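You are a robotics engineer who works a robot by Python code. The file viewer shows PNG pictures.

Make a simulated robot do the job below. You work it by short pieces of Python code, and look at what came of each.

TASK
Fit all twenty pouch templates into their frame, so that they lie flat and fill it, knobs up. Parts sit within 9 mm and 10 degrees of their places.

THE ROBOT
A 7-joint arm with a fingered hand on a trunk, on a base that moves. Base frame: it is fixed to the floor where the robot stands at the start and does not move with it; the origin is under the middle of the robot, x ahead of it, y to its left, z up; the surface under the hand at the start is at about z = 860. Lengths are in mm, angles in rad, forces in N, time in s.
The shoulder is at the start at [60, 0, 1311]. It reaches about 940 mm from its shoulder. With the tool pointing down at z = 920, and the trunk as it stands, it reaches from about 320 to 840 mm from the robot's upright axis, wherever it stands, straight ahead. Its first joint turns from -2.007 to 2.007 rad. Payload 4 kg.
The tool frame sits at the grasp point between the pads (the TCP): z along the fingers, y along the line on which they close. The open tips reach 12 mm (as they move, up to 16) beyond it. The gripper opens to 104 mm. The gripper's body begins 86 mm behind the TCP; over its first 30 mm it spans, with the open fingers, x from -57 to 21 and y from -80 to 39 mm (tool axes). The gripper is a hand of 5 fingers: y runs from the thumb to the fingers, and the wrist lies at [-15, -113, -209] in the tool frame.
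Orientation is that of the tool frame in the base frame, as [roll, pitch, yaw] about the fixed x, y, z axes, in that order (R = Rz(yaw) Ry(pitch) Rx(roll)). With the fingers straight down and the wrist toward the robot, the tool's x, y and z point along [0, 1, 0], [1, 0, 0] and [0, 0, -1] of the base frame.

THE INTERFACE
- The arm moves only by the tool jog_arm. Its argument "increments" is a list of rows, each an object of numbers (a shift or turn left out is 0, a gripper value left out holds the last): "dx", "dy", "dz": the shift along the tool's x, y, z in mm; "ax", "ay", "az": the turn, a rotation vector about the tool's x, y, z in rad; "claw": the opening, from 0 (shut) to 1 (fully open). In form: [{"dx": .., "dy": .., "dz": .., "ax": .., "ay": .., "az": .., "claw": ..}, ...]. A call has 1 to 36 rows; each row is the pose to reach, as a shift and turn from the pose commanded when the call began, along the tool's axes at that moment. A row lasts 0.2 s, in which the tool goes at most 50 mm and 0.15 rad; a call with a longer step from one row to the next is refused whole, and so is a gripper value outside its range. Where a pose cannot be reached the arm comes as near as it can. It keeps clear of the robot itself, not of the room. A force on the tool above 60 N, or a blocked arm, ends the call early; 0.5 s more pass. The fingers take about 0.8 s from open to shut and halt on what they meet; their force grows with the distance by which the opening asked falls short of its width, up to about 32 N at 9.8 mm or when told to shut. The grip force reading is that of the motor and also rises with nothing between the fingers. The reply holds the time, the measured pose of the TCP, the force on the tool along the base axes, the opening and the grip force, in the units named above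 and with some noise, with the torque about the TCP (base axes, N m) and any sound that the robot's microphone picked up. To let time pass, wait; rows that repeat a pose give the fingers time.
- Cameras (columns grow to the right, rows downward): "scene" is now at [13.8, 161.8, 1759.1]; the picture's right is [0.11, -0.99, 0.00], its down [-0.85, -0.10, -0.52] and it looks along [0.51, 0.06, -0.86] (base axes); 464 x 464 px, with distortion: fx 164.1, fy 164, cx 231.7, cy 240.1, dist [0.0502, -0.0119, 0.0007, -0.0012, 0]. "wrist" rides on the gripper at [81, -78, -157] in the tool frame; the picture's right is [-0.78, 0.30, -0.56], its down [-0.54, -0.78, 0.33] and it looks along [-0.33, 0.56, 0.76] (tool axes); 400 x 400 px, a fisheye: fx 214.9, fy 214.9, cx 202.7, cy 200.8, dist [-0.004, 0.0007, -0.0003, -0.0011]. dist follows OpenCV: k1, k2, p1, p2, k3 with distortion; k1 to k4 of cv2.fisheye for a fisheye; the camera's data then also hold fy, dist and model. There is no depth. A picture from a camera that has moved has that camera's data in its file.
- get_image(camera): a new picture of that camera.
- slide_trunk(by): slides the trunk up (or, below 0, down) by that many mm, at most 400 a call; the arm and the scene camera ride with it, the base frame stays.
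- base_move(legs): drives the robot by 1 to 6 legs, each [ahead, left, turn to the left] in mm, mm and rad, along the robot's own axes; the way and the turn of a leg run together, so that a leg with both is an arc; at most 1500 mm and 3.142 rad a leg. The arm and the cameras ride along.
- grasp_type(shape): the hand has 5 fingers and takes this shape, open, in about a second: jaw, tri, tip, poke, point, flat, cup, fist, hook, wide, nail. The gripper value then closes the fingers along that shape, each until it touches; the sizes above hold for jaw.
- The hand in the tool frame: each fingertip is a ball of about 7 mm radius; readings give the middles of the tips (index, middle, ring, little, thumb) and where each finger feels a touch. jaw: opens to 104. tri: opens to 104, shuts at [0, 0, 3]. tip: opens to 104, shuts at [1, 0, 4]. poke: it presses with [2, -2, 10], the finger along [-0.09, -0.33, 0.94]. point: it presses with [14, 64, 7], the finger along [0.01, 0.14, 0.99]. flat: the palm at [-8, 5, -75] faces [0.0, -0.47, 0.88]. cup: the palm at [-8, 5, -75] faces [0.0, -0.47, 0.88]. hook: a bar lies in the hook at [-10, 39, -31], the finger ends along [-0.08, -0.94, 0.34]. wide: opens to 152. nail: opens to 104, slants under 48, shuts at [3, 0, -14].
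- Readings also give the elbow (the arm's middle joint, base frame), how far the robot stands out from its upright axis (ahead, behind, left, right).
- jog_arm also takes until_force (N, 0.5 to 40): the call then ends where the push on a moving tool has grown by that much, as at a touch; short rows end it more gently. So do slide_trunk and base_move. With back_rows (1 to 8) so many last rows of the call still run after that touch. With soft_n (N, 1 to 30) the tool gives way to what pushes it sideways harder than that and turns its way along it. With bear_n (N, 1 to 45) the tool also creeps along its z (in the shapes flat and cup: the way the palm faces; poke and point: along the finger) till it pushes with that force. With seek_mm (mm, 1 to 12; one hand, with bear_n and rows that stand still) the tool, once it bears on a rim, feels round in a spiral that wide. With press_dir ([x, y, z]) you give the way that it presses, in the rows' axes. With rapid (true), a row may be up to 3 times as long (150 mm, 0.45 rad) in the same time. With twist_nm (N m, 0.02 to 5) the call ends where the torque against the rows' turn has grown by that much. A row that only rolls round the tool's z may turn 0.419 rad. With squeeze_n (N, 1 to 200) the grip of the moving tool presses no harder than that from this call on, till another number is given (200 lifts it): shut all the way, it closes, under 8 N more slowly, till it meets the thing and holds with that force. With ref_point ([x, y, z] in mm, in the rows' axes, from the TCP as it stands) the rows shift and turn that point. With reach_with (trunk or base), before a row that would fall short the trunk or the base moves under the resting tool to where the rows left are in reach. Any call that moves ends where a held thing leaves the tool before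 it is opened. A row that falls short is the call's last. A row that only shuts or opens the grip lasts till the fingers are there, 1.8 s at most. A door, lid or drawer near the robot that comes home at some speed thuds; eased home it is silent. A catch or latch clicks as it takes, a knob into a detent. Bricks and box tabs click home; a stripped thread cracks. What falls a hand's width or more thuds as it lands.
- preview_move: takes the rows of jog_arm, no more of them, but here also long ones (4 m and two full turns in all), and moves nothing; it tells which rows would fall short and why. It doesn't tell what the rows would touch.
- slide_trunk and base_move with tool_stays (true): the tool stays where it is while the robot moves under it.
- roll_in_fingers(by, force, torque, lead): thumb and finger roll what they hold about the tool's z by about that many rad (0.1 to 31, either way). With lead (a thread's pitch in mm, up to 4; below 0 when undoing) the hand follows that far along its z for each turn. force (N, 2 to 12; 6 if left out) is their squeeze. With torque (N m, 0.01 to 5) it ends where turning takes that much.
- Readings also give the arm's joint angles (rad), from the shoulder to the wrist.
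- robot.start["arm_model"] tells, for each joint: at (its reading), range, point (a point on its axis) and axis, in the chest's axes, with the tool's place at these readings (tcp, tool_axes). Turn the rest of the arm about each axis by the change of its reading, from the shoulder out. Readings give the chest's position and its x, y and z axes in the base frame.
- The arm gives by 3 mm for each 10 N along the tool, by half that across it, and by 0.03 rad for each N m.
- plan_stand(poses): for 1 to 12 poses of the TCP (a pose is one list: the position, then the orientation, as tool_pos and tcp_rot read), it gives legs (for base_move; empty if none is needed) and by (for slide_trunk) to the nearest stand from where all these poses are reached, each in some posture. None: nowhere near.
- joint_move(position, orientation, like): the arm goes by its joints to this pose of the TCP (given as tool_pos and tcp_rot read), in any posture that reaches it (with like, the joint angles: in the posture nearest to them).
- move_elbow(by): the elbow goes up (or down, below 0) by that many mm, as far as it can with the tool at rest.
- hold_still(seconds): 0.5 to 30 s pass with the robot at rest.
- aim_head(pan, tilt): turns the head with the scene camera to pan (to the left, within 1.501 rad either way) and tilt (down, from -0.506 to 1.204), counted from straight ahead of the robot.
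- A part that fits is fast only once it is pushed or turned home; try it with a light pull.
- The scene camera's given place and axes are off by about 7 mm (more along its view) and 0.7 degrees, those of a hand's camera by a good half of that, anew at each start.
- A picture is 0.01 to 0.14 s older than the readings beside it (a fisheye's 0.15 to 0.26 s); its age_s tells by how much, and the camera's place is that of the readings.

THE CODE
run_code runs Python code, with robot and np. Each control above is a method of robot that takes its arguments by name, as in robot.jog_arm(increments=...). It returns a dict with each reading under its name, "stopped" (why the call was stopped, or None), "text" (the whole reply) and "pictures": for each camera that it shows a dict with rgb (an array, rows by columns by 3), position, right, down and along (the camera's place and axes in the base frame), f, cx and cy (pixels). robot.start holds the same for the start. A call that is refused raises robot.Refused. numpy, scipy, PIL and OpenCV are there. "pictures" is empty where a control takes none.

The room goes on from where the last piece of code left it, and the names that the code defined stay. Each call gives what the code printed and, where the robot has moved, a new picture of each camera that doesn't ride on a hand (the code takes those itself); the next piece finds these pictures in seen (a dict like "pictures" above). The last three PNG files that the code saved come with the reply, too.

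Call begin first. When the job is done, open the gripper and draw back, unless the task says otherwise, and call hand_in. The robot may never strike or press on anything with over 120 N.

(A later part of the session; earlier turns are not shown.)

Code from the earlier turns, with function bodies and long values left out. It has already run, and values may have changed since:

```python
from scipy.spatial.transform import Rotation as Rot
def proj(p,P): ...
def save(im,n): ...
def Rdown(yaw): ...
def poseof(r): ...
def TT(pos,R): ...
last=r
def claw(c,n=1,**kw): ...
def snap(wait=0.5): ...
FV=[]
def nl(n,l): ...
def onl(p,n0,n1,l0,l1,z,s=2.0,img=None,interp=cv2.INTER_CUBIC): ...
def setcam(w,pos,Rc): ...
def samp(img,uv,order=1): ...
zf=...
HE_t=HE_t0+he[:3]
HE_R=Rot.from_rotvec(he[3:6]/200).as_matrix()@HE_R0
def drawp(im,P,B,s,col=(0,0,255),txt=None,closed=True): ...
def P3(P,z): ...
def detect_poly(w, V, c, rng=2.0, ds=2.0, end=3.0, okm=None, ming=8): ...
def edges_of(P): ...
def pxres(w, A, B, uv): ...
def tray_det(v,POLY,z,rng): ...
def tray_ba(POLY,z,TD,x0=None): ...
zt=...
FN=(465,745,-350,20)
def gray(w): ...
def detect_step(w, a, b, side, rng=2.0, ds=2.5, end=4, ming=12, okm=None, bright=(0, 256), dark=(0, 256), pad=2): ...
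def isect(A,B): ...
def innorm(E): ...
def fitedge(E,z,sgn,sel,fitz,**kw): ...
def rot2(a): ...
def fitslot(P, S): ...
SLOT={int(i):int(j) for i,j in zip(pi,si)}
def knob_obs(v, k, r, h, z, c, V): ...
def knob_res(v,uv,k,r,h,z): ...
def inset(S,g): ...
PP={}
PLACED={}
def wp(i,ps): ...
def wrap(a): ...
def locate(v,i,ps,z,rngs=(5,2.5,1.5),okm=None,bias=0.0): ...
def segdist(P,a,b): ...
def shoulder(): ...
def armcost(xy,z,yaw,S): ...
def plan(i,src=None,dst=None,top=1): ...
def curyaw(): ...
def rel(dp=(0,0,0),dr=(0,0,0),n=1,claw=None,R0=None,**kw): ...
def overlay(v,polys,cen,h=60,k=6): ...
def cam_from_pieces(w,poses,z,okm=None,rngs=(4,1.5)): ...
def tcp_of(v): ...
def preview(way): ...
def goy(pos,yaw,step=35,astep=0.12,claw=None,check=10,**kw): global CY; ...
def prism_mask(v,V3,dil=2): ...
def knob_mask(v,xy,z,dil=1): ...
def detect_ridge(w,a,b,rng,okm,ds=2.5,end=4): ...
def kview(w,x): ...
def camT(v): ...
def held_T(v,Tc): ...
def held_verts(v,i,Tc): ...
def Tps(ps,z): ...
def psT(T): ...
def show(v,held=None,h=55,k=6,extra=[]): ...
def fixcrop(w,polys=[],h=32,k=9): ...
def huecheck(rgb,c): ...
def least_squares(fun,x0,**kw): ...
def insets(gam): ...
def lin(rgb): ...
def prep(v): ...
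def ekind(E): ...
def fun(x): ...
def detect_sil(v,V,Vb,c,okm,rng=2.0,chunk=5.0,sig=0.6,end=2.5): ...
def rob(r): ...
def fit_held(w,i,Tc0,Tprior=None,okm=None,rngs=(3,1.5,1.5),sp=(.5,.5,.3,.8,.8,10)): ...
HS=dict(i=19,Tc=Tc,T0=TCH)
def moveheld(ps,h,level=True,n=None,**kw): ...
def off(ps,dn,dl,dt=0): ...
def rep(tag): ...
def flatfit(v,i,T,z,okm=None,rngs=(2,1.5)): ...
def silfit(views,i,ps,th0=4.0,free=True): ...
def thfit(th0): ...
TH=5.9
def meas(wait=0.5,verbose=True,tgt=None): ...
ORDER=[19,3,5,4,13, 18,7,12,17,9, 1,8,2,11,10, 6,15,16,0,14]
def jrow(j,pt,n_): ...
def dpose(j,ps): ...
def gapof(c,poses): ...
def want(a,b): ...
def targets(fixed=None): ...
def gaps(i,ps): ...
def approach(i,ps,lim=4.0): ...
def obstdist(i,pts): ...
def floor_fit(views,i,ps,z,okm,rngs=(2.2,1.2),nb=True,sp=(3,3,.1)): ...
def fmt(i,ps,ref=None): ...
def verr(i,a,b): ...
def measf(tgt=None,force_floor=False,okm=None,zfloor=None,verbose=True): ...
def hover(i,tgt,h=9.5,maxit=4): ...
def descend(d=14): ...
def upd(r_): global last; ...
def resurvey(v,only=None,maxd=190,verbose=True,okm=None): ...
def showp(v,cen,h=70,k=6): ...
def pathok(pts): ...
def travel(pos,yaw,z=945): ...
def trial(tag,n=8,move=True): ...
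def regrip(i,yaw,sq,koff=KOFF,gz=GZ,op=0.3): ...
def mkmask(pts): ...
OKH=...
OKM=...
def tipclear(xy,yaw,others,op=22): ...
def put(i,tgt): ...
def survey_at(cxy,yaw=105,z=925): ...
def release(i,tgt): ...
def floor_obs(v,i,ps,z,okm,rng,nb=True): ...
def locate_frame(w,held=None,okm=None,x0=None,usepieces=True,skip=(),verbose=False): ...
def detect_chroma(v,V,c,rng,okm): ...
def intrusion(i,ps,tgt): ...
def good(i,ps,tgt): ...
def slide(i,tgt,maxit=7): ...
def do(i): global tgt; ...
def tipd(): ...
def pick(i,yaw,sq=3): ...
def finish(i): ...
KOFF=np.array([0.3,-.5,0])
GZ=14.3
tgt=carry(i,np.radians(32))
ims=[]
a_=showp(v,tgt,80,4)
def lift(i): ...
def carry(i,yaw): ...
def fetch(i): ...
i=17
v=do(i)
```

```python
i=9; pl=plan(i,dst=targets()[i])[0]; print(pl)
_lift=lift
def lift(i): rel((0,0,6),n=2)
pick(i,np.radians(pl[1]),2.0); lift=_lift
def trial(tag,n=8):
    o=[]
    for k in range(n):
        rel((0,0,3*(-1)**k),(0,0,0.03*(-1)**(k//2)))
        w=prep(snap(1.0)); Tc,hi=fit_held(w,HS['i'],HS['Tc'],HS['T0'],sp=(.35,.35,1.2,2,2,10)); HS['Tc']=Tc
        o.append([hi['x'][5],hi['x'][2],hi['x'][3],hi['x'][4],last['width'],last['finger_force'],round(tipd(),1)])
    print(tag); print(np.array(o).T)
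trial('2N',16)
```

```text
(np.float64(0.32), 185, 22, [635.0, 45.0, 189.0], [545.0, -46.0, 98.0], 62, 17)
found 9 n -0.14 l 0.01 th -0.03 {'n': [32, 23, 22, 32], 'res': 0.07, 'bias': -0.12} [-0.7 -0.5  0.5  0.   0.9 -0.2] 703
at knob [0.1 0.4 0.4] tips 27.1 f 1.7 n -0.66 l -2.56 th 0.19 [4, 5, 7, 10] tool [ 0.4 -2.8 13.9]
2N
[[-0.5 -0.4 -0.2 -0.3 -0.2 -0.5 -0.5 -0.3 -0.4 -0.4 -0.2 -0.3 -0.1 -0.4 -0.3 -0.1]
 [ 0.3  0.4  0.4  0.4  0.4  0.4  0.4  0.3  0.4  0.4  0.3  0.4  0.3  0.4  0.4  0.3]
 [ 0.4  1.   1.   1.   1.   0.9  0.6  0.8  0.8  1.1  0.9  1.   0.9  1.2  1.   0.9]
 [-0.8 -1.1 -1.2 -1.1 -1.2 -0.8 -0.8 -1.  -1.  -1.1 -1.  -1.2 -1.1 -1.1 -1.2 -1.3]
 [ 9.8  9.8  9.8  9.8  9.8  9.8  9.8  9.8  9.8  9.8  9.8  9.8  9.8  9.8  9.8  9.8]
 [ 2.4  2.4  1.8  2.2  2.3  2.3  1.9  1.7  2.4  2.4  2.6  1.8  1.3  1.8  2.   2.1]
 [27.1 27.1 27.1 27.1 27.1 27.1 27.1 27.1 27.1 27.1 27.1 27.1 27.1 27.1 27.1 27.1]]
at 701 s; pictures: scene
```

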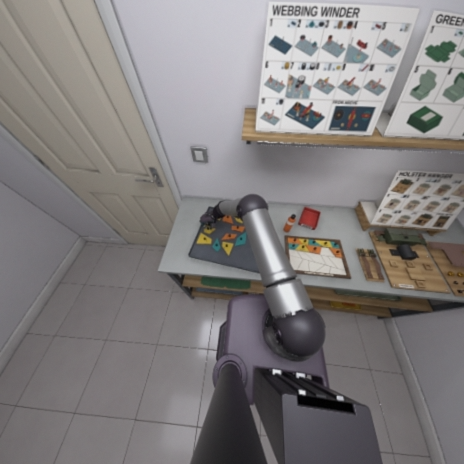

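```python
def carry(i,yaw):
    tgt=targets()[i]; ap,cl=approach(i,tgt); Th=TT(HE_t,HE_R)@HS['Tc']
    y=psT(Tps(ap,0)@np.linalg.inv(Th))[2]; y=yaw+wrap(y-yaw); travel([*ap[:2],zf+TH+GZ+24],y,z=930); return tgt
def fetch(i):
    pl=plan(i,dst=targets()[i])[0]; print('== piece',i,pl); pick(i,np.radians(pl[1]),2.0); return carry(i,np.radians(pl[2]))
rel((0,0,39),n=2); PP.pop(9); tgt=carry(9,np.radians(pl[2])); v=finish(9)
def fullsurvey(pts=((640,-70),(640,-160),(640,-250)),update=True):
    vs=[]
    for n,l in pts:
        w=survey_at(nl(n,l),100); vs.append(w)
    for it in range(2):
        vv=[locate_frame(w,usepieces=False)[0] for w in vs]
        for j in PLACED:
            us=[v_ for v_ in vv if np.linalg.norm(v_['position'][:2]-PLACED[j][:2])<120]
            if not us: continue
            p_,inf=floor_fit(us,j,PLACED[j],zf+TH,OKM)
            if it==0: print(j,fmt(j,p_),'| change %.1f'%verr(j,p_,PLACED[j]),inf)
            if update: PLACED[j]=p_
    return vv
vv=fullsurvey()
im=onl(vv[1],*FN,zf+TH,3.4)
for j in PLACED: drawp(im,wp(j,PLACED[j]),FN,3.4)
save(im,'a.png')
```

```text
entry n -3.97 l -0.45 th 0.00 clear 3.3
off n 0.25 l 3.78 th -1.16 h 23.38 F [ 0.4 -0.  -0.4] w 9.8 | hand [0.1, 0.1, 0.1, 0.3, -0.2, -1.1, 0.1] [4, 5, 7, 10] | cam [-1.3, -1.2, -1.3] [163, 183, 71, 363]
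off n 0.75 l 0.45 th -0.14 h 10.82 F [0.4 0.1 0. ] w 9.8 | hand [-0.1, 0.2, 0.3, 0.1, -0.4, -1.2, 0.1] [4, 5, 7, 10] | cam [0.1, 1.0, -0.4] [161, 167, 66, 344]
floor n -4.20 l 0.35 th 0.86 h -1.3 tool [ 0.6 -3.4 12.3] F [-0.4 -0.   0.6] [12, 12, 22, 32] [0.12, 0.09, 0.23] 0.26 | cam [-0.8, -0.5, -0.5] [159, 163, 64, 352] [0.04, 0.06]
floor n 0.02 l -0.04 th 0.07 h 0.2 tool [ 0.5 -3.4 12.3] F [-0.7  0.2  0.3] [13, 13, 22, 32] [0.09, 0.08, 0.19] 0.22 | cam [-1.0, -0.3, -0.4] [161, 153, 59, 327] [0.04, 0.06]
released 9 n -0.15 l -0.43 th 0.17 (held: n 0.02 l -0.04 th 0.07) {'n': [53, 39, 22, 32], 'sd': [0.05, 0.06, 0.12], 'res': 0.17, 'b': 0.02} {3: [1.7, 1.8], 18: [1.8, 1.8], 13: [1.5, 1.5], 17: [1.9, 2.9]}
19 n 0.22 l -0.51 th -0.80 | change 0.1 {'n': [22, 10, 7, 10, 26], 'sd': [0.06, 0.07, 0.22], 'res': 0.24, 'b': -0.24}
3 n 0.46 l -0.75 th 0.26 | change 0.2 {'n': [62, 36, 115, 80], 'sd': [0.03, 0.05, 0.05], 'res': 0.19, 'b': -0.15}
5 n 0.38 l 0.42 th 0.13 | change 0.1 {'n': [73, 52, 61, 21], 'sd': [0.04, 0.06, 0.08], 'res': 0.25, 'b': -0.31}
4 n 0.90 l 1.02 th 0.22 | change 0.2 {'n': [34, 46, 72, 52], 'sd': [0.04, 0.05, 0.13], 'res': 0.3, 'b': -0.2}
13 n 0.74 l 0.15 th -0.22 | change 0.4 {'n': [138, 85, 42, 54], 'sd': [0.03, 0.05, 0.07], 'res': 0.46, 'b': -0.25}
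18 n -0.21 l -0.71 th -0.20 | change 0.6 {'n': [17, 36, 36, 39], 'sd': [0.06, 0.05, 0.12], 'res': 0.18, 'b': -0.1}
7 n 1.04 l 0.70 th -0.05 | change 0.3 {'n': [20, 40, 52, 22], 'sd': [0.06, 0.06, 0.12], 'res': 0.43, 'b': -0.41}
12 n 0.93 l 1.59 th 0.21 | change 0.5 {'n': [78, 62, 30, 42], 'sd': [0.05, 0.06, 0.12], 'res': 0.15, 'b': -0.07}
17 n 0.91 l 1.00 th -1.02 | change 0.1 {'n': [70, 96, 151, 62], 'sd': [0.03, 0.04, 0.07], 'res': 0.45, 'b': -0.17}
9 n 0.60 l 0.16 th 0.05 | change 0.1 {'n': [106, 78, 44, 64], 'sd': [0.04, 0.04, 0.09], 'res': 0.22, 'b': -0.09}
at 735 s; pictures: scene, a.png
```

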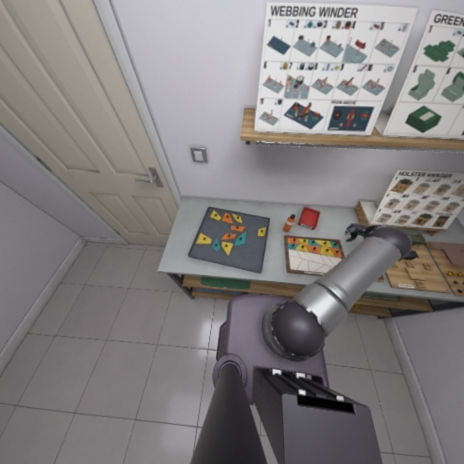

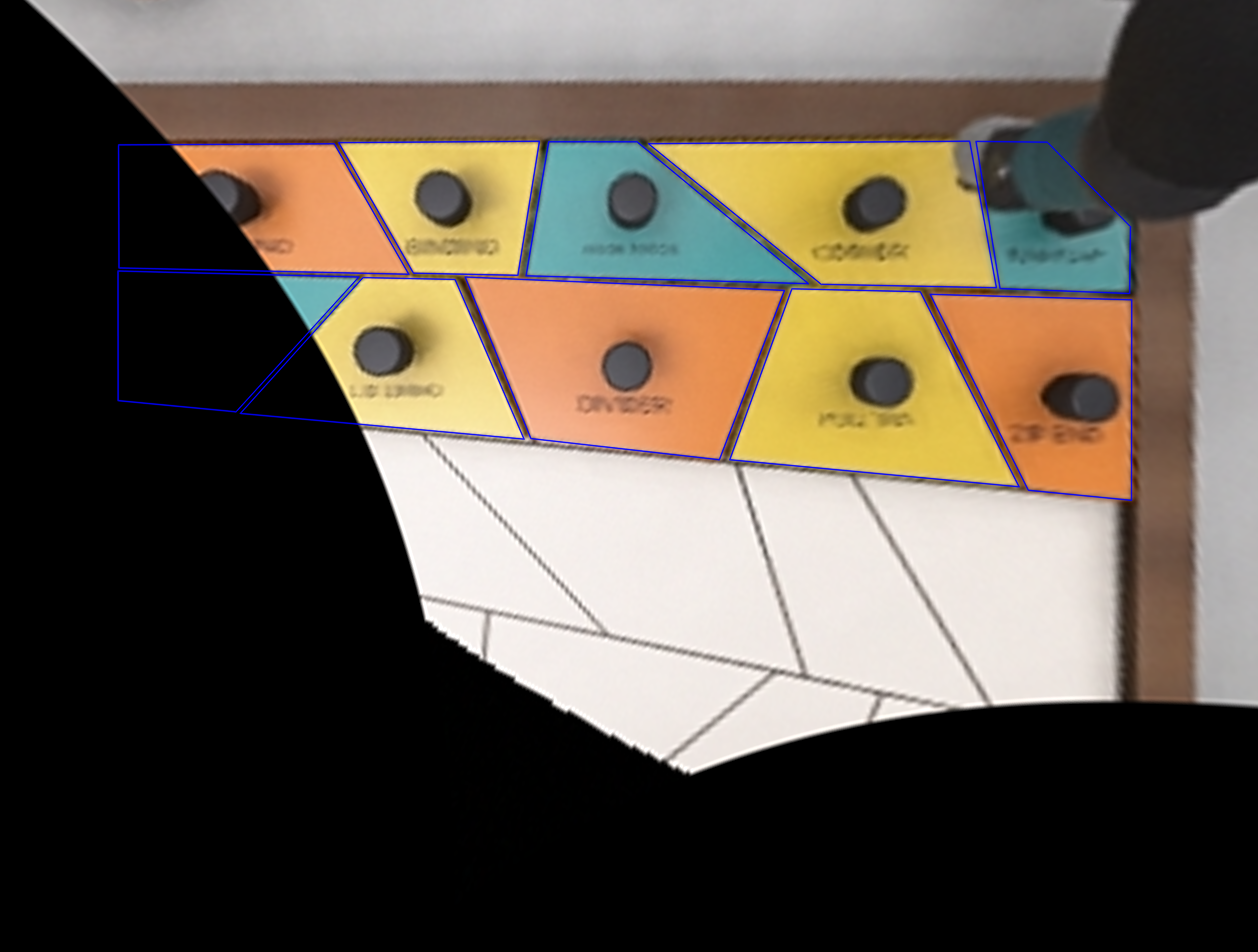

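```python
ims=[]
for i in (1,8):
    v=do(i); ims.append(showp(v,tgt,80,4)); save(np.hstack(ims[-2:]),'a.png')
```

```text
== piece 1 (np.float64(1.98), 155, -15, [655.0, 28.0, 62.0], [575.0, -75.0, 171.0], 38, 44)
found 1 n -0.15 l -0.05 th -0.06 {'n': [15, 36, 49, 31], 'res': 0.08, 'bias': -0.11} [-0.6 -0.6 -0.6  0.4  1.  -0.4] 552
at knob [0.2 0.1 0.1] tips 25.0 f 1.7 n -0.50 l -0.97 th -0.26 [2, 8, 15, 9] tool [-0.1 -1.4 14.2]
lifted {'x': [0.2, 0.4, 0.2, -1.6, 1.1, 0.8, 0.2], 'n': [2, 8, 15, 9], 'res': 0.05, 'sd': [0.22, 0.21, 0.27]}
entry n -2.71 l 2.94 th 0.00 clear 3.5
off n 0.44 l 2.61 th -0.70 h 25.10 F [-0.1  0.4 -0.6] w 11.8 | hand [0.1, 0.6, 0.5, -0.4, 0.0, 0.3, 0.2] [1, 7, 15, 9] | cam [0.5, 0.6, -0.9] [148, 193, 63, 304]
off n -1.07 l -0.43 th 0.30 h 9.00 F [ 0.1  0.  -0.1] w 11.8 | hand [0.1, 0.6, 0.5, -0.8, 0.5, 0.4, 0.2] [1, 8, 15, 9] | cam [-0.2, 0.5, -0.4] [139, 176, 61, 296]
off n 0.86 l 0.38 th -0.22 h 9.85 F [ 0.3  0.1 -0.3] w 11.8 | hand [0.1, 0.6, 0.6, -0.8, 0.5, 0.4, 0.2] [1, 8, 15, 9] | cam [-0.2, 0.3, -0.2] [138, 186, 62, 300]
floor n -2.12 l 3.31 th 0.15 h -0.9 tool [-0.  -2.4 12.7] F [-0.   0.1  0.3] [2, 27, 49, 28] [0.08, 0.1, 0.12] 0.16 | cam [-0.6, 0.4, 0.3] [138, 168, 63, 288] [0.06, 0.05]
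floor n 0.46 l -0.43 th -0.02 h 0.1 tool [ 0.1 -1.8 12.8] F [-0.4 -0.  -0.1] [0, 19, 49, 27] [0.09, 0.09, 0.14] 0.28 | cam [-1.0, 1.0, -0.8] [139, 182, 63, 293] [0.06, 0.05]
released 1 n 0.58 l 0.02 th 0.24 (held: n 0.46 l -0.43 th -0.02) {'n': [21, 44, 48, 52], 'sd': [0.06, 0.06, 0.1], 'res': 0.27, 'b': -0.2} {-1: [0.6, 0.7], 9: [1.1, 1.1], 18: [0.2, 0.4]}
  moved? 18 n 0.78 l -0.26 th 0.44 {'n': [17, 36, 36, 39], 'sd': [0.06, 0.06, 0.14], 'res': 0.32, 'b': -0.32}
== piece 8 (np.float64(0.09), 145, 53, [536.0, 37.0, 68.0], [420.0, -31.0, 112.0], 99, 22)
found 8 n -0.06 l -0.06 th 0.03 {'n': [10, 31, 28, 22], 'res': 0.06, 'bias': -0.15} [ 0.7 -0.2  0.2 -0.1  0.3 -0.5] 587
at knob [ 0.3  0.3 -0.6] tips 24.2 f 2.4 n -0.62 l -0.45 th -0.83 [2, 1, 8, 7] tool [ 0.2 -0.8 14.9]
lifted {'x': [-0.1, 0.1, 0.4, 0.9, 0.7, -0.5, 0.1], 'n': [2, 2, 8, 7], 'res': 0.02, 'sd': [0.19, 0.25, 0.33]}
entry n -2.94 l -2.71 th 0.00 clear 3.3
off n -0.90 l -1.23 th -0.57 h 22.98 F [ 0.   0.8 -0.4] w 9.5 | hand [-0.4, 0.0, 0.5, 0.6, 0.5, -0.9, 0.1] [2, 2, 6, 7] | cam [0.2, -1.7, -0.0] [29, 204, 225, 236]
off n -0.11 l 0.49 th -0.11 h 9.48 F [-0.2 -0.1 -0.3] w 9.5 | hand [-0.2, 0.0, 0.4, 0.5, 0.6, -0.9, 0.1] [2, 2, 8, 7] | cam [1.0, -1.0, 0.4] [25, 204, 217, 231]
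floor n -2.93 l -1.40 th 0.04 h -1.8 tool [ 0.4 -1.3 12.7] F [ 0.2 -0.6  0.5] [6, 3, 26, 22] [0.13, 0.13, 0.35] 0.15 | cam [0.3, -1.5, -1.0] [25, 202, 215, 223] [0.12, 0.07]
floor n 0.51 l -0.56 th 0.64 h -0.4 tool [ 0.3 -1.2 12.4] F [-0.3 -0.2  1.9] [5, 3, 23, 22] [0.13, 0.14, 0.32] 0.35 | cam [0.7, -1.8, -1.0] [28, 201, 221, 212] [0.12, 0.07]
floor n 0.32 l 0.34 th 0.01 h 0.3 tool [ 0.5 -1.4 12.4] F [-0.2  0.1  0.2] [6, 2, 23, 22] [0.12, 0.13, 0.32] 0.44 | cam [0.3, -1.6, -1.3] [28, 201, 219, 212] [0.12, 0.07]
released 8 n -0.15 l 0.55 th -0.44 (held: n 0.32 l 0.34 th 0.01) {'n': [44, 32, 28, 22], 'sd': [0.05, 0.08, 0.14], 'res': 0.21, 'b': -0.03} {7: [1.3, 1.6], 12: [1.4, 1.2], -1: [0.3, -0.0]}
at 810 s; pictures: scene, a.png
```

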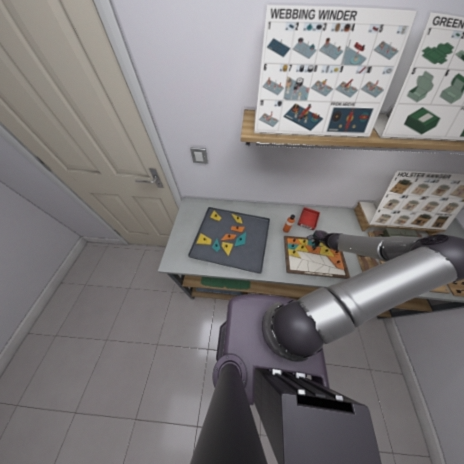

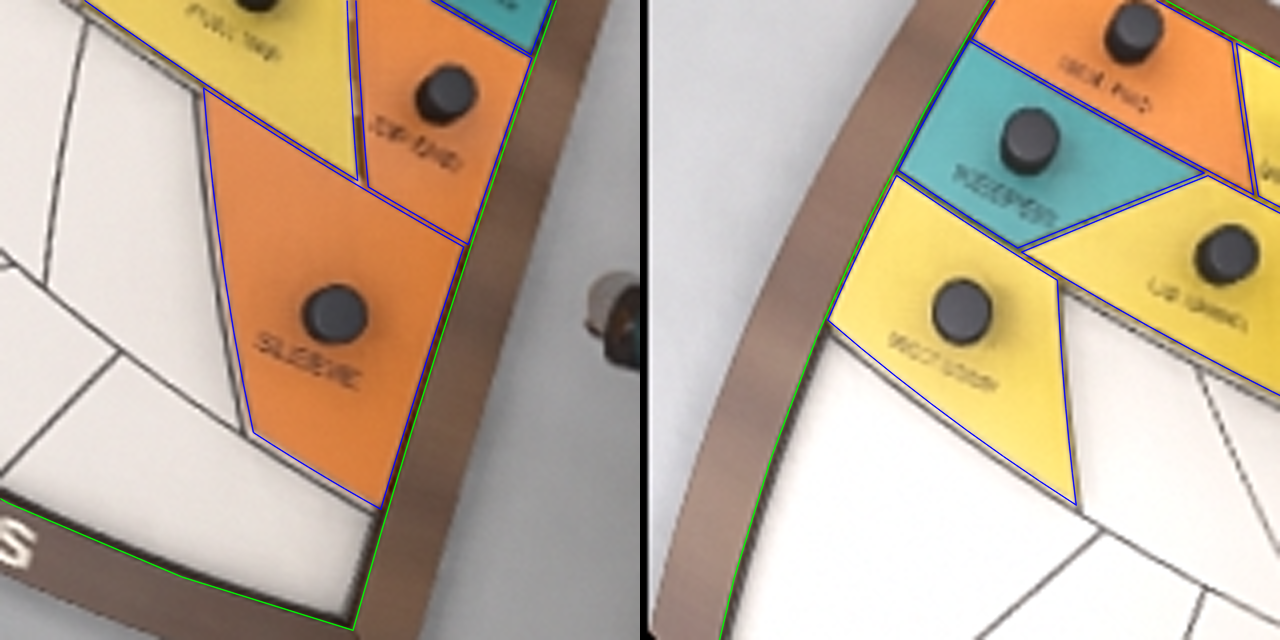

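```python
ims=[]
for i in (2,11,10):
    v=do(i); ims.append(showp(v,tgt,80,4)); save(np.hstack(ims[-2:]),'a.png')
```

```text
== piece 2 (np.float64(2.89), 165, -6, [657.0, 44.0, 67.0], [512.0, -83.0, 45.0], 56, 17)
found 2 n -0.44 l -0.33 th 0.01 {'n': [22, 42, 22, 21], 'res': 0.08, 'bias': -0.13} [-0.1 -1.4 -1.  -0.3  0.6 -0.4] 657
at knob [-0.2 -0.4 -0. ] tips 26.5 f 2.1 n 1.16 l 2.02 th 0.97 [0, 10, 7, 5] tool [ 0.3  1.4 14.3]
lifted {'x': [0.0, 0.1, 0.3, -0.0, -0.2, 0.6, 0.1], 'n': [2, 11, 7, 5], 'res': 0.04, 'sd': [0.26, 0.22, 0.35]}
entry n -2.34 l -3.19 th 0.00 clear 2.9
off n -0.99 l -0.73 th 0.24 h 23.24 F [ 0.  -0.2  0.2] w 12.1 | hand [-0.2, 0.4, 0.2, 0.8, 0.3, 0.9, 0.0] [2, 10, 7, 5] | cam [-0.8, -0.4, -0.1] [89, 367, 94, 642]
off n 0.72 l -1.75 th 1.20 h 10.57 F [ 0.2 -0.2 -0.6] w 12.1 | hand [0.5, -0.4, 1.0, -0.1, -0.4, 1.9, 0.2] [2, 15, 7, 5] | cam [-0.4, -1.3, -1.2] [88, 361, 100, 629]
off n -0.03 l 0.55 th 0.66 h 9.56 F [ 0.3  0.4 -0.3] w 12.1 | hand [0.5, -0.4, 0.9, -0.3, -0.3, 2.5, 0.2] [2, 14, 7, 5] | cam [-0.3, -1.3, -1.3] [87, 357, 102, 632]
off n 0.86 l -1.38 th 1.34 h 10.82 F [-0.3 -0.   0. ] w 12.1 | hand [1.2, -0.8, 1.8, -1.6, -1.1, 4.0, 0.4] [3, 13, 7, 4] | cam [-0.9, -1.2, -1.1] [81, 364, 101, 643]
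off n -0.94 l 1.54 th -2.99 h 8.44 F [0.1 0.3 0. ] w 12.1 | hand [0.1, -0.2, 0.4, 0.4, 0.2, 1.2, -0.0] [2, 11, 7, 5] | cam [0.5, 0.1, -0.3] [89, 363, 100, 635]
floor n -2.63 l -3.30 th -1.90 h -1.6 tool [ 1.7  2.  12.3] F [0.2 0.  0.2] [0, 27, 22, 15] [0.18, 0.18, 0.27] 0.33 | cam [0.2, -0.3, -1.3] [89, 353, 185, 638] [0.04, 0.05]
floor n -0.14 l -0.21 th 0.37 h 0.2 tool [ 1.7  2.7 12.3] F [ 0.2 -0.3 -0.4] [0, 28, 22, 14] [0.17, 0.17, 0.24] 0.34 | cam [0.1, -0.6, -1.1] [85, 348, 96, 628] [0.04, 0.05]
floor n -0.18 l -0.20 th 0.30 h 0.2 tool [ 1.7  2.7 12.3] F [ 0.2  0.4 -0.2] [0, 29, 22, 14] [0.17, 0.17, 0.24] 0.36 | cam [0.0, -0.6, -1.1] [86, 350, 99, 632] [0.04, 0.05]
released 2 n -1.26 l 0.12 th -0.77 (held: n -0.18 l -0.20 th 0.30) {'n': [44, 48, 22, 32], 'sd': [0.05, 0.1, 0.09], 'res': 0.15, 'b': -0.06} {12: [2.5, 1.7], 8: [1.0, 0.6]}
  moved? 8 n -0.25 l 0.08 th -0.74 {'n': [44, 32, 28, 22], 'sd': [0.06, 0.07, 0.13], 'res': 0.35, 'b': -0.11}
== piece 11 (np.float64(1.46), 45, 132, [530.0, -78.0, 217.0], [515.0, 61.0, 148.0], 43, 19)
found 11 n 0.20 l -0.02 th -0.02 {'n': [36, 17, 53, 44], 'res': 0.13, 'bias': 0.01} [ 0.7 -0.7 -0.9 -0.1  0.2 -0.1] 530
at knob [-0.2  0.2 -0.3] tips 24.3 f 2.2 n -0.48 l 1.36 th 1.35 [11, 6, 11, 15] tool [ 0.6 -2.3 14.6]
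lifted {'x': [-0.1, -0.0, -0.2, 0.4, -1.3, 0.7, 0.0], 'n': [11, 6, 11, 15], 'res': 0.07, 'sd': [0.25, 0.24, 0.31]}
entry n -2.08 l -3.36 th 0.00 clear 2.0
off n -3.24 l 2.06 th -2.26 h 22.41 F [-0.2 -0.2 -0.1] w 7.6 | hand [-0.1, 0.1, 0.3, 0.5, -0.3, -1.5, 0.1] [11, 6, 10, 15] | cam [-0.5, -0.1, -1.9] [110, 203, 144, 403]
off n 0.77 l 0.21 th 0.10 h 9.58 F [-0.3  0.3 -0.3] w 7.6 | hand [-0.2, 0.2, 0.4, 0.4, -0.2, -1.6, 0.1] [11, 6, 10, 15] | cam [1.2, -0.4, -1.1] [117, 308, 143, 417]
off n -0.35 l -0.36 th 3.61 h 9.98 F [ 0.  -0.3 -0.5] w 8.2 | hand [-0.1, -0.2, 0.8, -0.2, -0.0, 1.9, 0.1] [11, 5, 11, 15] | cam [0.6, -0.5, 0.7] [114, 306, 143, 414]
off n -0.10 l -0.56 th -1.51 h 9.68 F [-0.1  0.1 -0.3] w 8.3 | hand [-0.1, -0.0, 0.6, -0.6, -0.1, 0.5, 0.1] [11, 5, 11, 15] | cam [-0.1, 0.6, 0.0] [116, 285, 143, 406]
off n -0.48 l -0.22 th 0.11 h 9.56 F [ 0.3 -0.2 -0.3] w 8.3 | hand [-0.1, -0.1, 0.7, -0.3, 0.2, 0.6, 0.1] [11, 5, 11, 15] | cam [-0.1, 0.4, -0.0] [111, 309, 144, 411]
floor n -2.82 l -3.34 th -0.02 h -0.9 tool [ 0.6 -3.  13. ] F [0.4 0.2 0.3] [36, 18, 32, 45] [0.06, 0.12, 0.08] 0.16 | cam [0.7, -0.5, -1.2] [113, 293, 141, 429] [0.04, 0.04]
floor n -0.22 l -0.15 th 0.13 h 0.2 tool [ 0.8 -3.5 13. ] F [ 0.  -0.  -0.3] [36, 19, 34, 42] [0.05, 0.12, 0.08] 0.35 | cam [0.1, -0.9, 0.4] [116, 288, 144, 436] [0.04, 0.04]
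released 11 n -0.23 l -0.48 th -0.24 (held: n -0.22 l -0.15 th 0.13) {'n': [36, 41, 58, 50], 'sd': [0.04, 0.09, 0.07], 'res': 0.22, 'b': -0.04} {2: [1.9, 1.5], 9: [1.5, 1.6], 12: [1.3, 0.8], 17: [1.2, 1.7]}
== piece 10 (np.float64(3.45), 35, 142, [593.0, -94.0, 218.0], [571.0, 78.0, 198.0], 49, 27)
found 10 n 0.30 l -0.34 th 0.09 {'n': [34, 26, 9, 24], 'res': 0.1, 'bias': -0.08} [ 0.2 -0.2 -1.4  0.2 -0.4  0.2] 475
at knob [-0.2  0.7 -0.2] tips 26.2 f 2.3 n 0.02 l 0.65 th -1.01 [10, 7, 1, 12] tool [ 0.8 -1.9 14.4]
lifted {'x': [-0.0, 0.2, 0.0, -0.4, -0.8, -0.1, 0.0], 'n': [10, 9, 1, 12], 'res': 0.05, 'sd': [0.26, 0.2, 0.29]}
entry n -3.59 l -1.70 th 0.00 clear 3.6
off n -0.98 l 1.26 th 0.51 h 23.77 F [ 0.1  0.3 -0.6] w 12.1 | hand [-0.2, 0.4, 0.5, 0.4, 0.8, 0.3, 0.2] [10, 7, 1, 12] | cam [-0.0, 0.2, -0.1] [101, 215, 219, 433]
off n -0.80 l 1.68 th 0.36 h 10.85 F [-0.2 -0.2  0. ] w 12.1 | hand [-0.4, 1.2, 1.2, 0.7, 1.0, 0.7, 0.3] [10, 6, 1, 12] | cam [1.0, 0.4, -0.1] [100, 209, 221, 439]
off n 0.35 l -0.26 th -0.55 h 8.27 F [ 0.3 -0.4 -0.3] w 12.1 | hand [-0.1, 0.6, 0.6, 0.5, 0.3, 0.3, 0.1] [10, 6, 1, 12] | cam [0.3, -0.1, 0.2] [101, 209, 235, 447]
floor n -4.29 l -2.62 th -1.17 h -1.3 tool [ 2.1 -1.8 12.5] F [0.1 0.2 0.2] [34, 22, 2, 41] [0.12, 0.11, 0.16] 0.22 | cam [-0.3, 0.7, -1.2] [100, 205, 234, 457] [0.06, 0.05]
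floor n 0.29 l -0.56 th -0.03 h 0.2 tool [ 2.  -2.  12.5] F [ 0.4 -0.  -0.5] [34, 22, 0, 41] [0.13, 0.11, 0.16] 0.2 | cam [0.1, 0.3, 0.0] [102, 207, 130, 471] [0.09, 0.05]
released 10 n -0.36 l -1.50 th -0.04 (held: n 0.29 l -0.56 th -0.03) {'n': [34, 51, 19, 41], 'sd': [0.06, 0.08, 0.09], 'res': 0.15, 'b': -0.05} {1: [2.3, 2.4], 9: [1.4, 1.4], 11: [4.4, 5.1]}
at 933 s; pictures: scene, a.png
```

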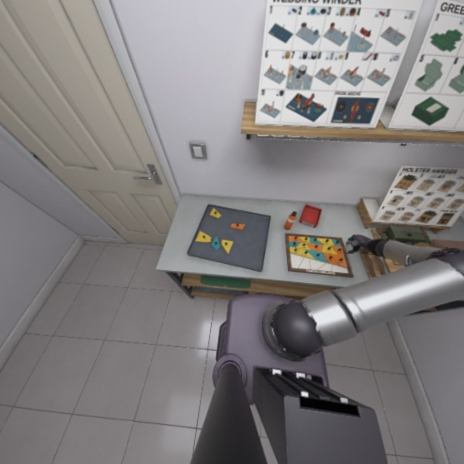

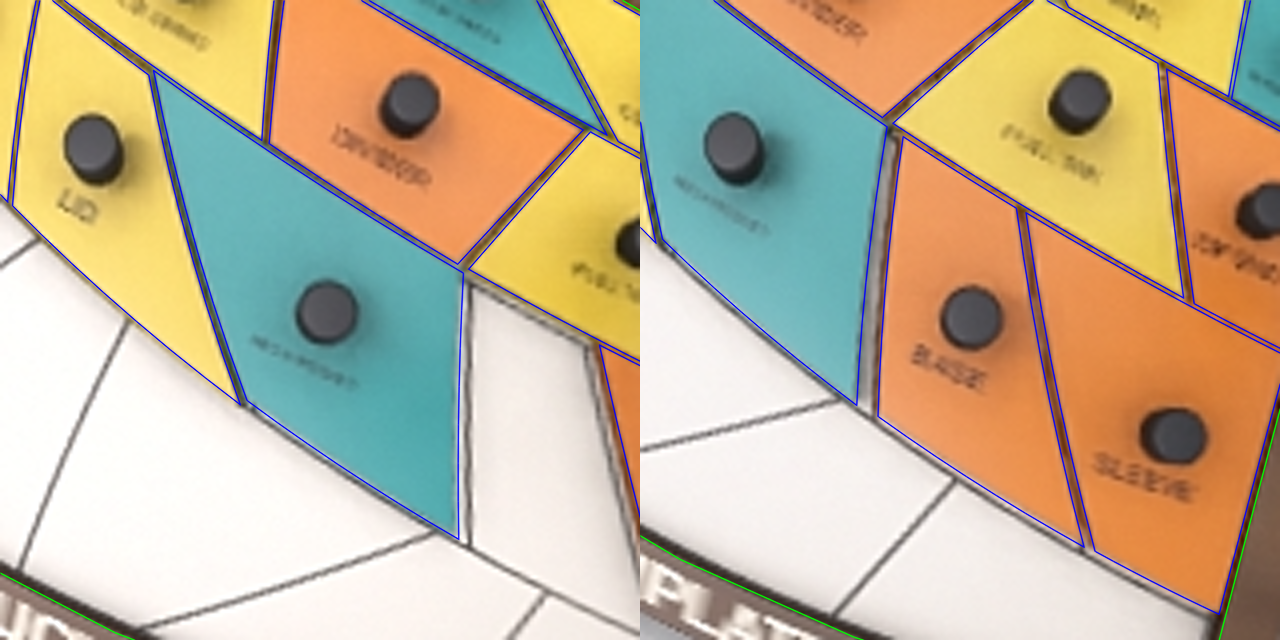

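```python
print(last['chest position'],last['elbow'],last['trunk travel left (down, up)'])
vv=fullsurvey(((590,-250),(590,-160),(590,-70)))
TG=targets(); sav=dict(PLACED)
for j in ORDER[15:]:
    ap,g=approach(j,TG[j],6); print(j,fmt(j,TG[j]),gaps(j,TG[j]),'entry %.1f'%g); PLACED[j]=TG[j]
PLACED.clear(); PLACED.update(sav)
for j in (8,2,11,10,1): print(j,gaps(j,PLACED[j]))
im=onl(vv[1],*FN,zf+TH,3.4)
for j in PLACED: drawp(im,wp(j,PLACED[j]),FN,3.4)
save(im,'a.png')
```

```text
[68.9, 150.3, 1273.4] [330.9, -90.2, 1386.5] [-853.0, 137.0]
19 n 0.48 l -0.58 th -0.53 | change 0.4 {'n': [22, 10, 6, 10, 26], 'sd': [0.07, 0.08, 0.25], 'res': 0.21, 'b': -0.37}
3 n 0.60 l -0.74 th 0.26 | change 0.1 {'n': [57, 49, 98, 73], 'sd': [0.03, 0.06, 0.06], 'res': 0.23, 'b': -0.22}
5 n 0.40 l 0.58 th 0.12 | change 0.2 {'n': [53, 26, 26, 21], 'sd': [0.05, 0.08, 0.12], 'res': 0.36, 'b': -0.34}
4 n 0.92 l 1.06 th 0.09 | change 0.1 {'n': [34, 46, 49, 52], 'sd': [0.05, 0.05, 0.14], 'res': 0.28, 'b': -0.21}
13 n 0.76 l 0.35 th -0.23 | change 0.2 {'n': [50, 31, 10, 23], 'sd': [0.05, 0.07, 0.12], 'res': 0.14, 'b': -0.33}
18 n 0.46 l -0.86 th 0.17 | change 0.2 {'n': [17, 36, 36, 39], 'sd': [0.05, 0.06, 0.12], 'res': 0.3, 'b': -0.17}
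7 n 1.02 l 0.81 th -0.07 | change 0.1 {'n': [20, 31, 42, 22], 'sd': [0.05, 0.06, 0.13], 'res': 0.21, 'b': -0.49}
12 n 1.03 l 1.54 th 0.32 | change 0.2 {'n': [97, 62, 30, 61], 'sd': [0.03, 0.05, 0.08], 'res': 0.24, 'b': -0.18}
17 n 1.00 l 0.98 th -0.91 | change 0.2 {'n': [89, 75, 154, 62], 'sd': [0.03, 0.04, 0.06], 'res': 0.28, 'b': -0.24}
9 n 0.90 l 0.22 th -0.03 | change 0.4 {'n': [106, 61, 44, 64], 'sd': [0.03, 0.05, 0.07], 'res': 0.38, 'b': -0.21}
1 n 1.23 l -0.35 th -0.05 | change 0.3 {'n': [21, 44, 49, 52], 'sd': [0.05, 0.05, 0.08], 'res': 0.16, 'b': -0.18}
8 n 0.93 l 0.94 th -1.26 | change 0.1 {'n': [44, 32, 28, 22], 'sd': [0.06, 0.07, 0.13], 'res': 0.36, 'b': -0.17}
2 n -0.03 l 1.75 th -1.12 | change 0.4 {'n': [49, 95, 44, 32], 'sd': [0.05, 0.07, 0.06], 'res': 0.22, 'b': -0.1}
11 n 1.55 l 4.15 th -0.52 | change 0.6 {'n': [86, 122, 137, 100], 'sd': [0.03, 0.06, 0.05], 'res': 0.33, 'b': -0.22}
10 n 1.17 l 0.41 th 0.13 | change 0.4 {'n': [68, 95, 38, 82], 'sd': [0.05, 0.06, 0.07], 'res': 0.47, 'b': -0.08}
6 n 0.63 l 0.61 th -0.04 {1: [2.4, 2.4], -1: [1.5, 1.5, 1.5, 1.4], 10: [2.4, 2.3]} entry 2.4
15 n 0.36 l 0.34 th -0.15 {6: [1.2, 1.3], 10: [2.4, 2.6], 11: [1.6, 1.6], -1: [1.4, 1.2]} entry 1.9
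16 n -0.46 l 1.03 th -0.26 {2: [1.3, 0.7], 11: [3.1, 2.8], 15: [1.2, 1.4], -1: [0.5, 0.4]} entry 1.1
0 n -0.27 l 0.34 th -0.11 {-1: [0.7, 0.5], 16: [0.9, 1.1], 2: [1.2, 1.7]} entry 1.4
14 n -0.18 l 0.18 th -0.18 {0: [1.5, 1.6], 2: [1.8, 1.7], 8: [3.0, 1.7], -1: [0.8, 0.6, 0.8, 0.5]} entry 1.0
8 {2: [1.1, 1.3], 7: [1.1, 1.8], 12: [1.9, 1.5], -1: [0.5, -0.4]}
2 {11: [2.1, 1.2], 12: [2.7, 1.7], 8: [1.1, 1.3]}
11 {2: [2.1, 1.2], 9: [1.6, 1.6], 10: [4.8, 5.6], 12: [1.3, 0.8], 17: [1.1, 1.5]}
10 {1: [2.5, 2.2], 9: [1.5, 1.4], 11: [4.8, 5.6]}
1 {-1: [0.5, 0.5], 9: [1.2, 1.2], 18: [1.0, 0.9], 10: [2.5, 2.2]}
at 937 s; pictures: scene, a.png
```

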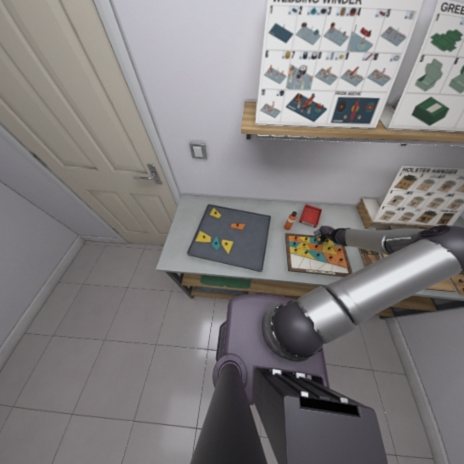

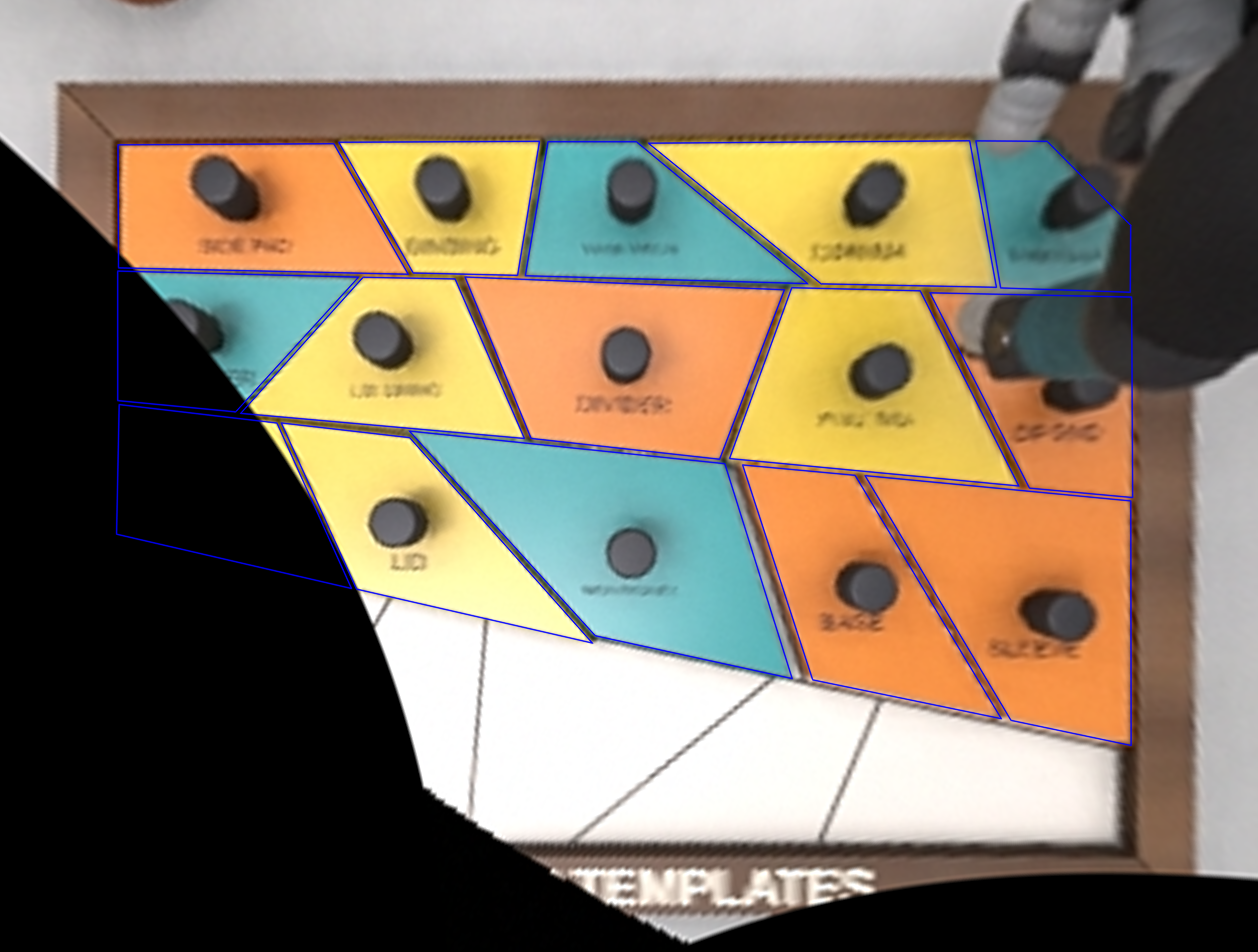

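```python
upd(robot.slide_trunk(by=35))
def want(a,b):
    if b<0: return (1.4,1.) if (SLOT[a]//5==3) else (0.6,3.)
    late=a if ORDER.index(a)>ORDER.index(b) else b; ra,rb=SLOT[a]//5,SLOT[b]//5
    if late==ORDER[-1]: return 3.,1.
    if ra==rb==2: return 1.8,.6
    if ra==rb: return 1.2,2.
    return (2.8,.8) if max(ra,rb)==3 else (.85,3.)
T2=targets({j:p_ for j,p_ in PLACED.items() if j not in (8,2,11)})
for j in (8,2,11): print(j,fmt(j,T2[j]),'now',fmt(j,PLACED[j]))
def bestyaw(i):
    S=shoulder(); oth=[PLACED[j][:2] for j in PLACED if j!=i]; o=[]
    for y in np.radians(np.arange(40,170,5.)):
        d,relv,c=armcost(PLACED[i][:2],888,y,S); tb=tipclear(PLACED[i][:2],y,oth,24)
        o.append(((max(d-620,0)/30)**2+(max(40-c,0)/10)**2+(max(8-tb,0)/2)**2-visib(i,PLACED[i],y),y))
    return min(o)[1]
def visib(i,ps,yaw):
    # log-information on the piece's pose from the edges that the camera sees while holding it
    R=Rdown(yaw); v=setcam(FV[0],np.r_[ps[:2],zf+TH+13]+R@HE_t,R@HE_R); Jm=np.diag([1.,1,1])*.3
    for E in edges_of(wp(i,ps)):
        L=np.linalg.norm(E[1]-E[0]); pts=E[0]+np.arange(3,L-3,1.5)[:,None]*(E[1]-E[0])/L; n_=innorm(E)
        ok=np.min([samp(OKH,proj(v,P3(pts+k*n_,zf+TH))) for k in (-3,0,3)],0)>.99; r_=pts[ok]-ps[:2]
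        J=np.c_[np.tile(n_,(len(r_),1)),(-r_[:,1]*n_[0]+r_[:,0]*n_[1])/40]; Jm+=J.T@J
    return -np.log(np.trace(np.linalg.inv(Jm)))
def regrip(i,yaw):
    pos=[*PLACED[i][:2],zf+TH+GZ+24]
    if pathok([(poseof(last)[0],curyaw()),(np.array(pos),yaw)])[0]<22: travel(pos,yaw)
    else: goy(pos,yaw)
    w=prep(snap()); v,fi=locate_frame(w); ps=PLACED[i]
    for k in range(3):
        tp,tR=tcp_of(v); d=np.r_[ps[:2],zf+TH+GZ]-Rdown(yaw)@KOFF-tp
        if k and abs(d).max()<.7: break
        rel(d,Rot.from_matrix(Rdown(yaw)@tR.T).as_rotvec(),n=3 if k==0 else 1); w=prep(snap()); v,fi=locate_frame(w)
    HS.update(i=i,Tc=np.linalg.inv(camT(v))@Tps(PLACED.pop(i),zf+TH)); claw(0,1,squeeze_n=2.0)
    for k in range(3):
        upd(robot.hold_still(seconds=.5))
        if last['finger_force']>1.4 and tipd()<31: break
    print('tips %.1f'%tipd(),last['finger_force']); measf(None,True); return measf(None,True)
def adjust(i,t):
    y=bestyaw(i); print('== adjust',i,np.degrees(y).round()); regrip(i,y); ok=slide(i,t); print(ok)
    return ok
tgt=T2[11]; ok=adjust(11,tgt); save(show(HS['v'],(11,HS['Tc']),70,6),'a.png')
```

```text
8 n 1.51 l 0.26 th -0.16 now n 0.92 l 0.94 th -1.26
2 n 1.65 l 0.25 th 0.19 now n -0.02 l 1.75 th -1.12
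11 n 1.45 l 0.26 th -0.26 now n 1.55 l 4.15 th -0.52
== adjust 11 140.0
tips 24.6 1.5
floor n 0.11 l 2.95 th -0.27 h 0.3 tool [ 0.8 -2.2 15.1] F [-0.  -0.4  0.8] [36, 24, 30, 45] [0.05, 0.11, 0.07] 0.32 | cam [1.0, 1.5, -0.0] [99, 180, 127, 442] [0.07, 0.05]
floor n 0.11 l 2.95 th -0.26 h 0.0 tool [ 0.8 -2.2 15.1] F [-0.2 -0.1  0.7] [36, 24, 30, 45] [0.05, 0.11, 0.07] 0.33 | cam [1.0, 1.5, -0.0] [99, 180, 127, 443] [0.07, 0.05]
floor n -0.34 l 1.26 th 1.07 h 0.1 tool [ 1.1 -2.1 15.2] F [-0.6 -0.   0.4] [36, 23, 31, 46] [0.05, 0.08, 0.06] 0.23 | cam [1.1, -0.2, -0.6] [101, 182, 126, 444] [0.07, 0.05]
floor n -0.38 l -0.87 th 0.55 h 0.1 tool [ 1.3 -2.  15.3] F [-0.2  0.   0.1] [36, 23, 33, 48] [0.05, 0.08, 0.06] 0.31 | cam [1.0, 1.0, -0.1] [100, 184, 130, 446] [0.07, 0.05]
floor n -0.00 l -0.23 th 0.09 h 0.1 tool [ 1.2 -2.6 15.3] F [-0.2 -0.2 -0. ] [36, 24, 29, 49] [0.06, 0.09, 0.07] 0.27 | cam [0.4, -0.4, -0.7] [100, 183, 129, 443] [0.07, 0.05]
True
at 949 s; pictures: scene, a.png
```

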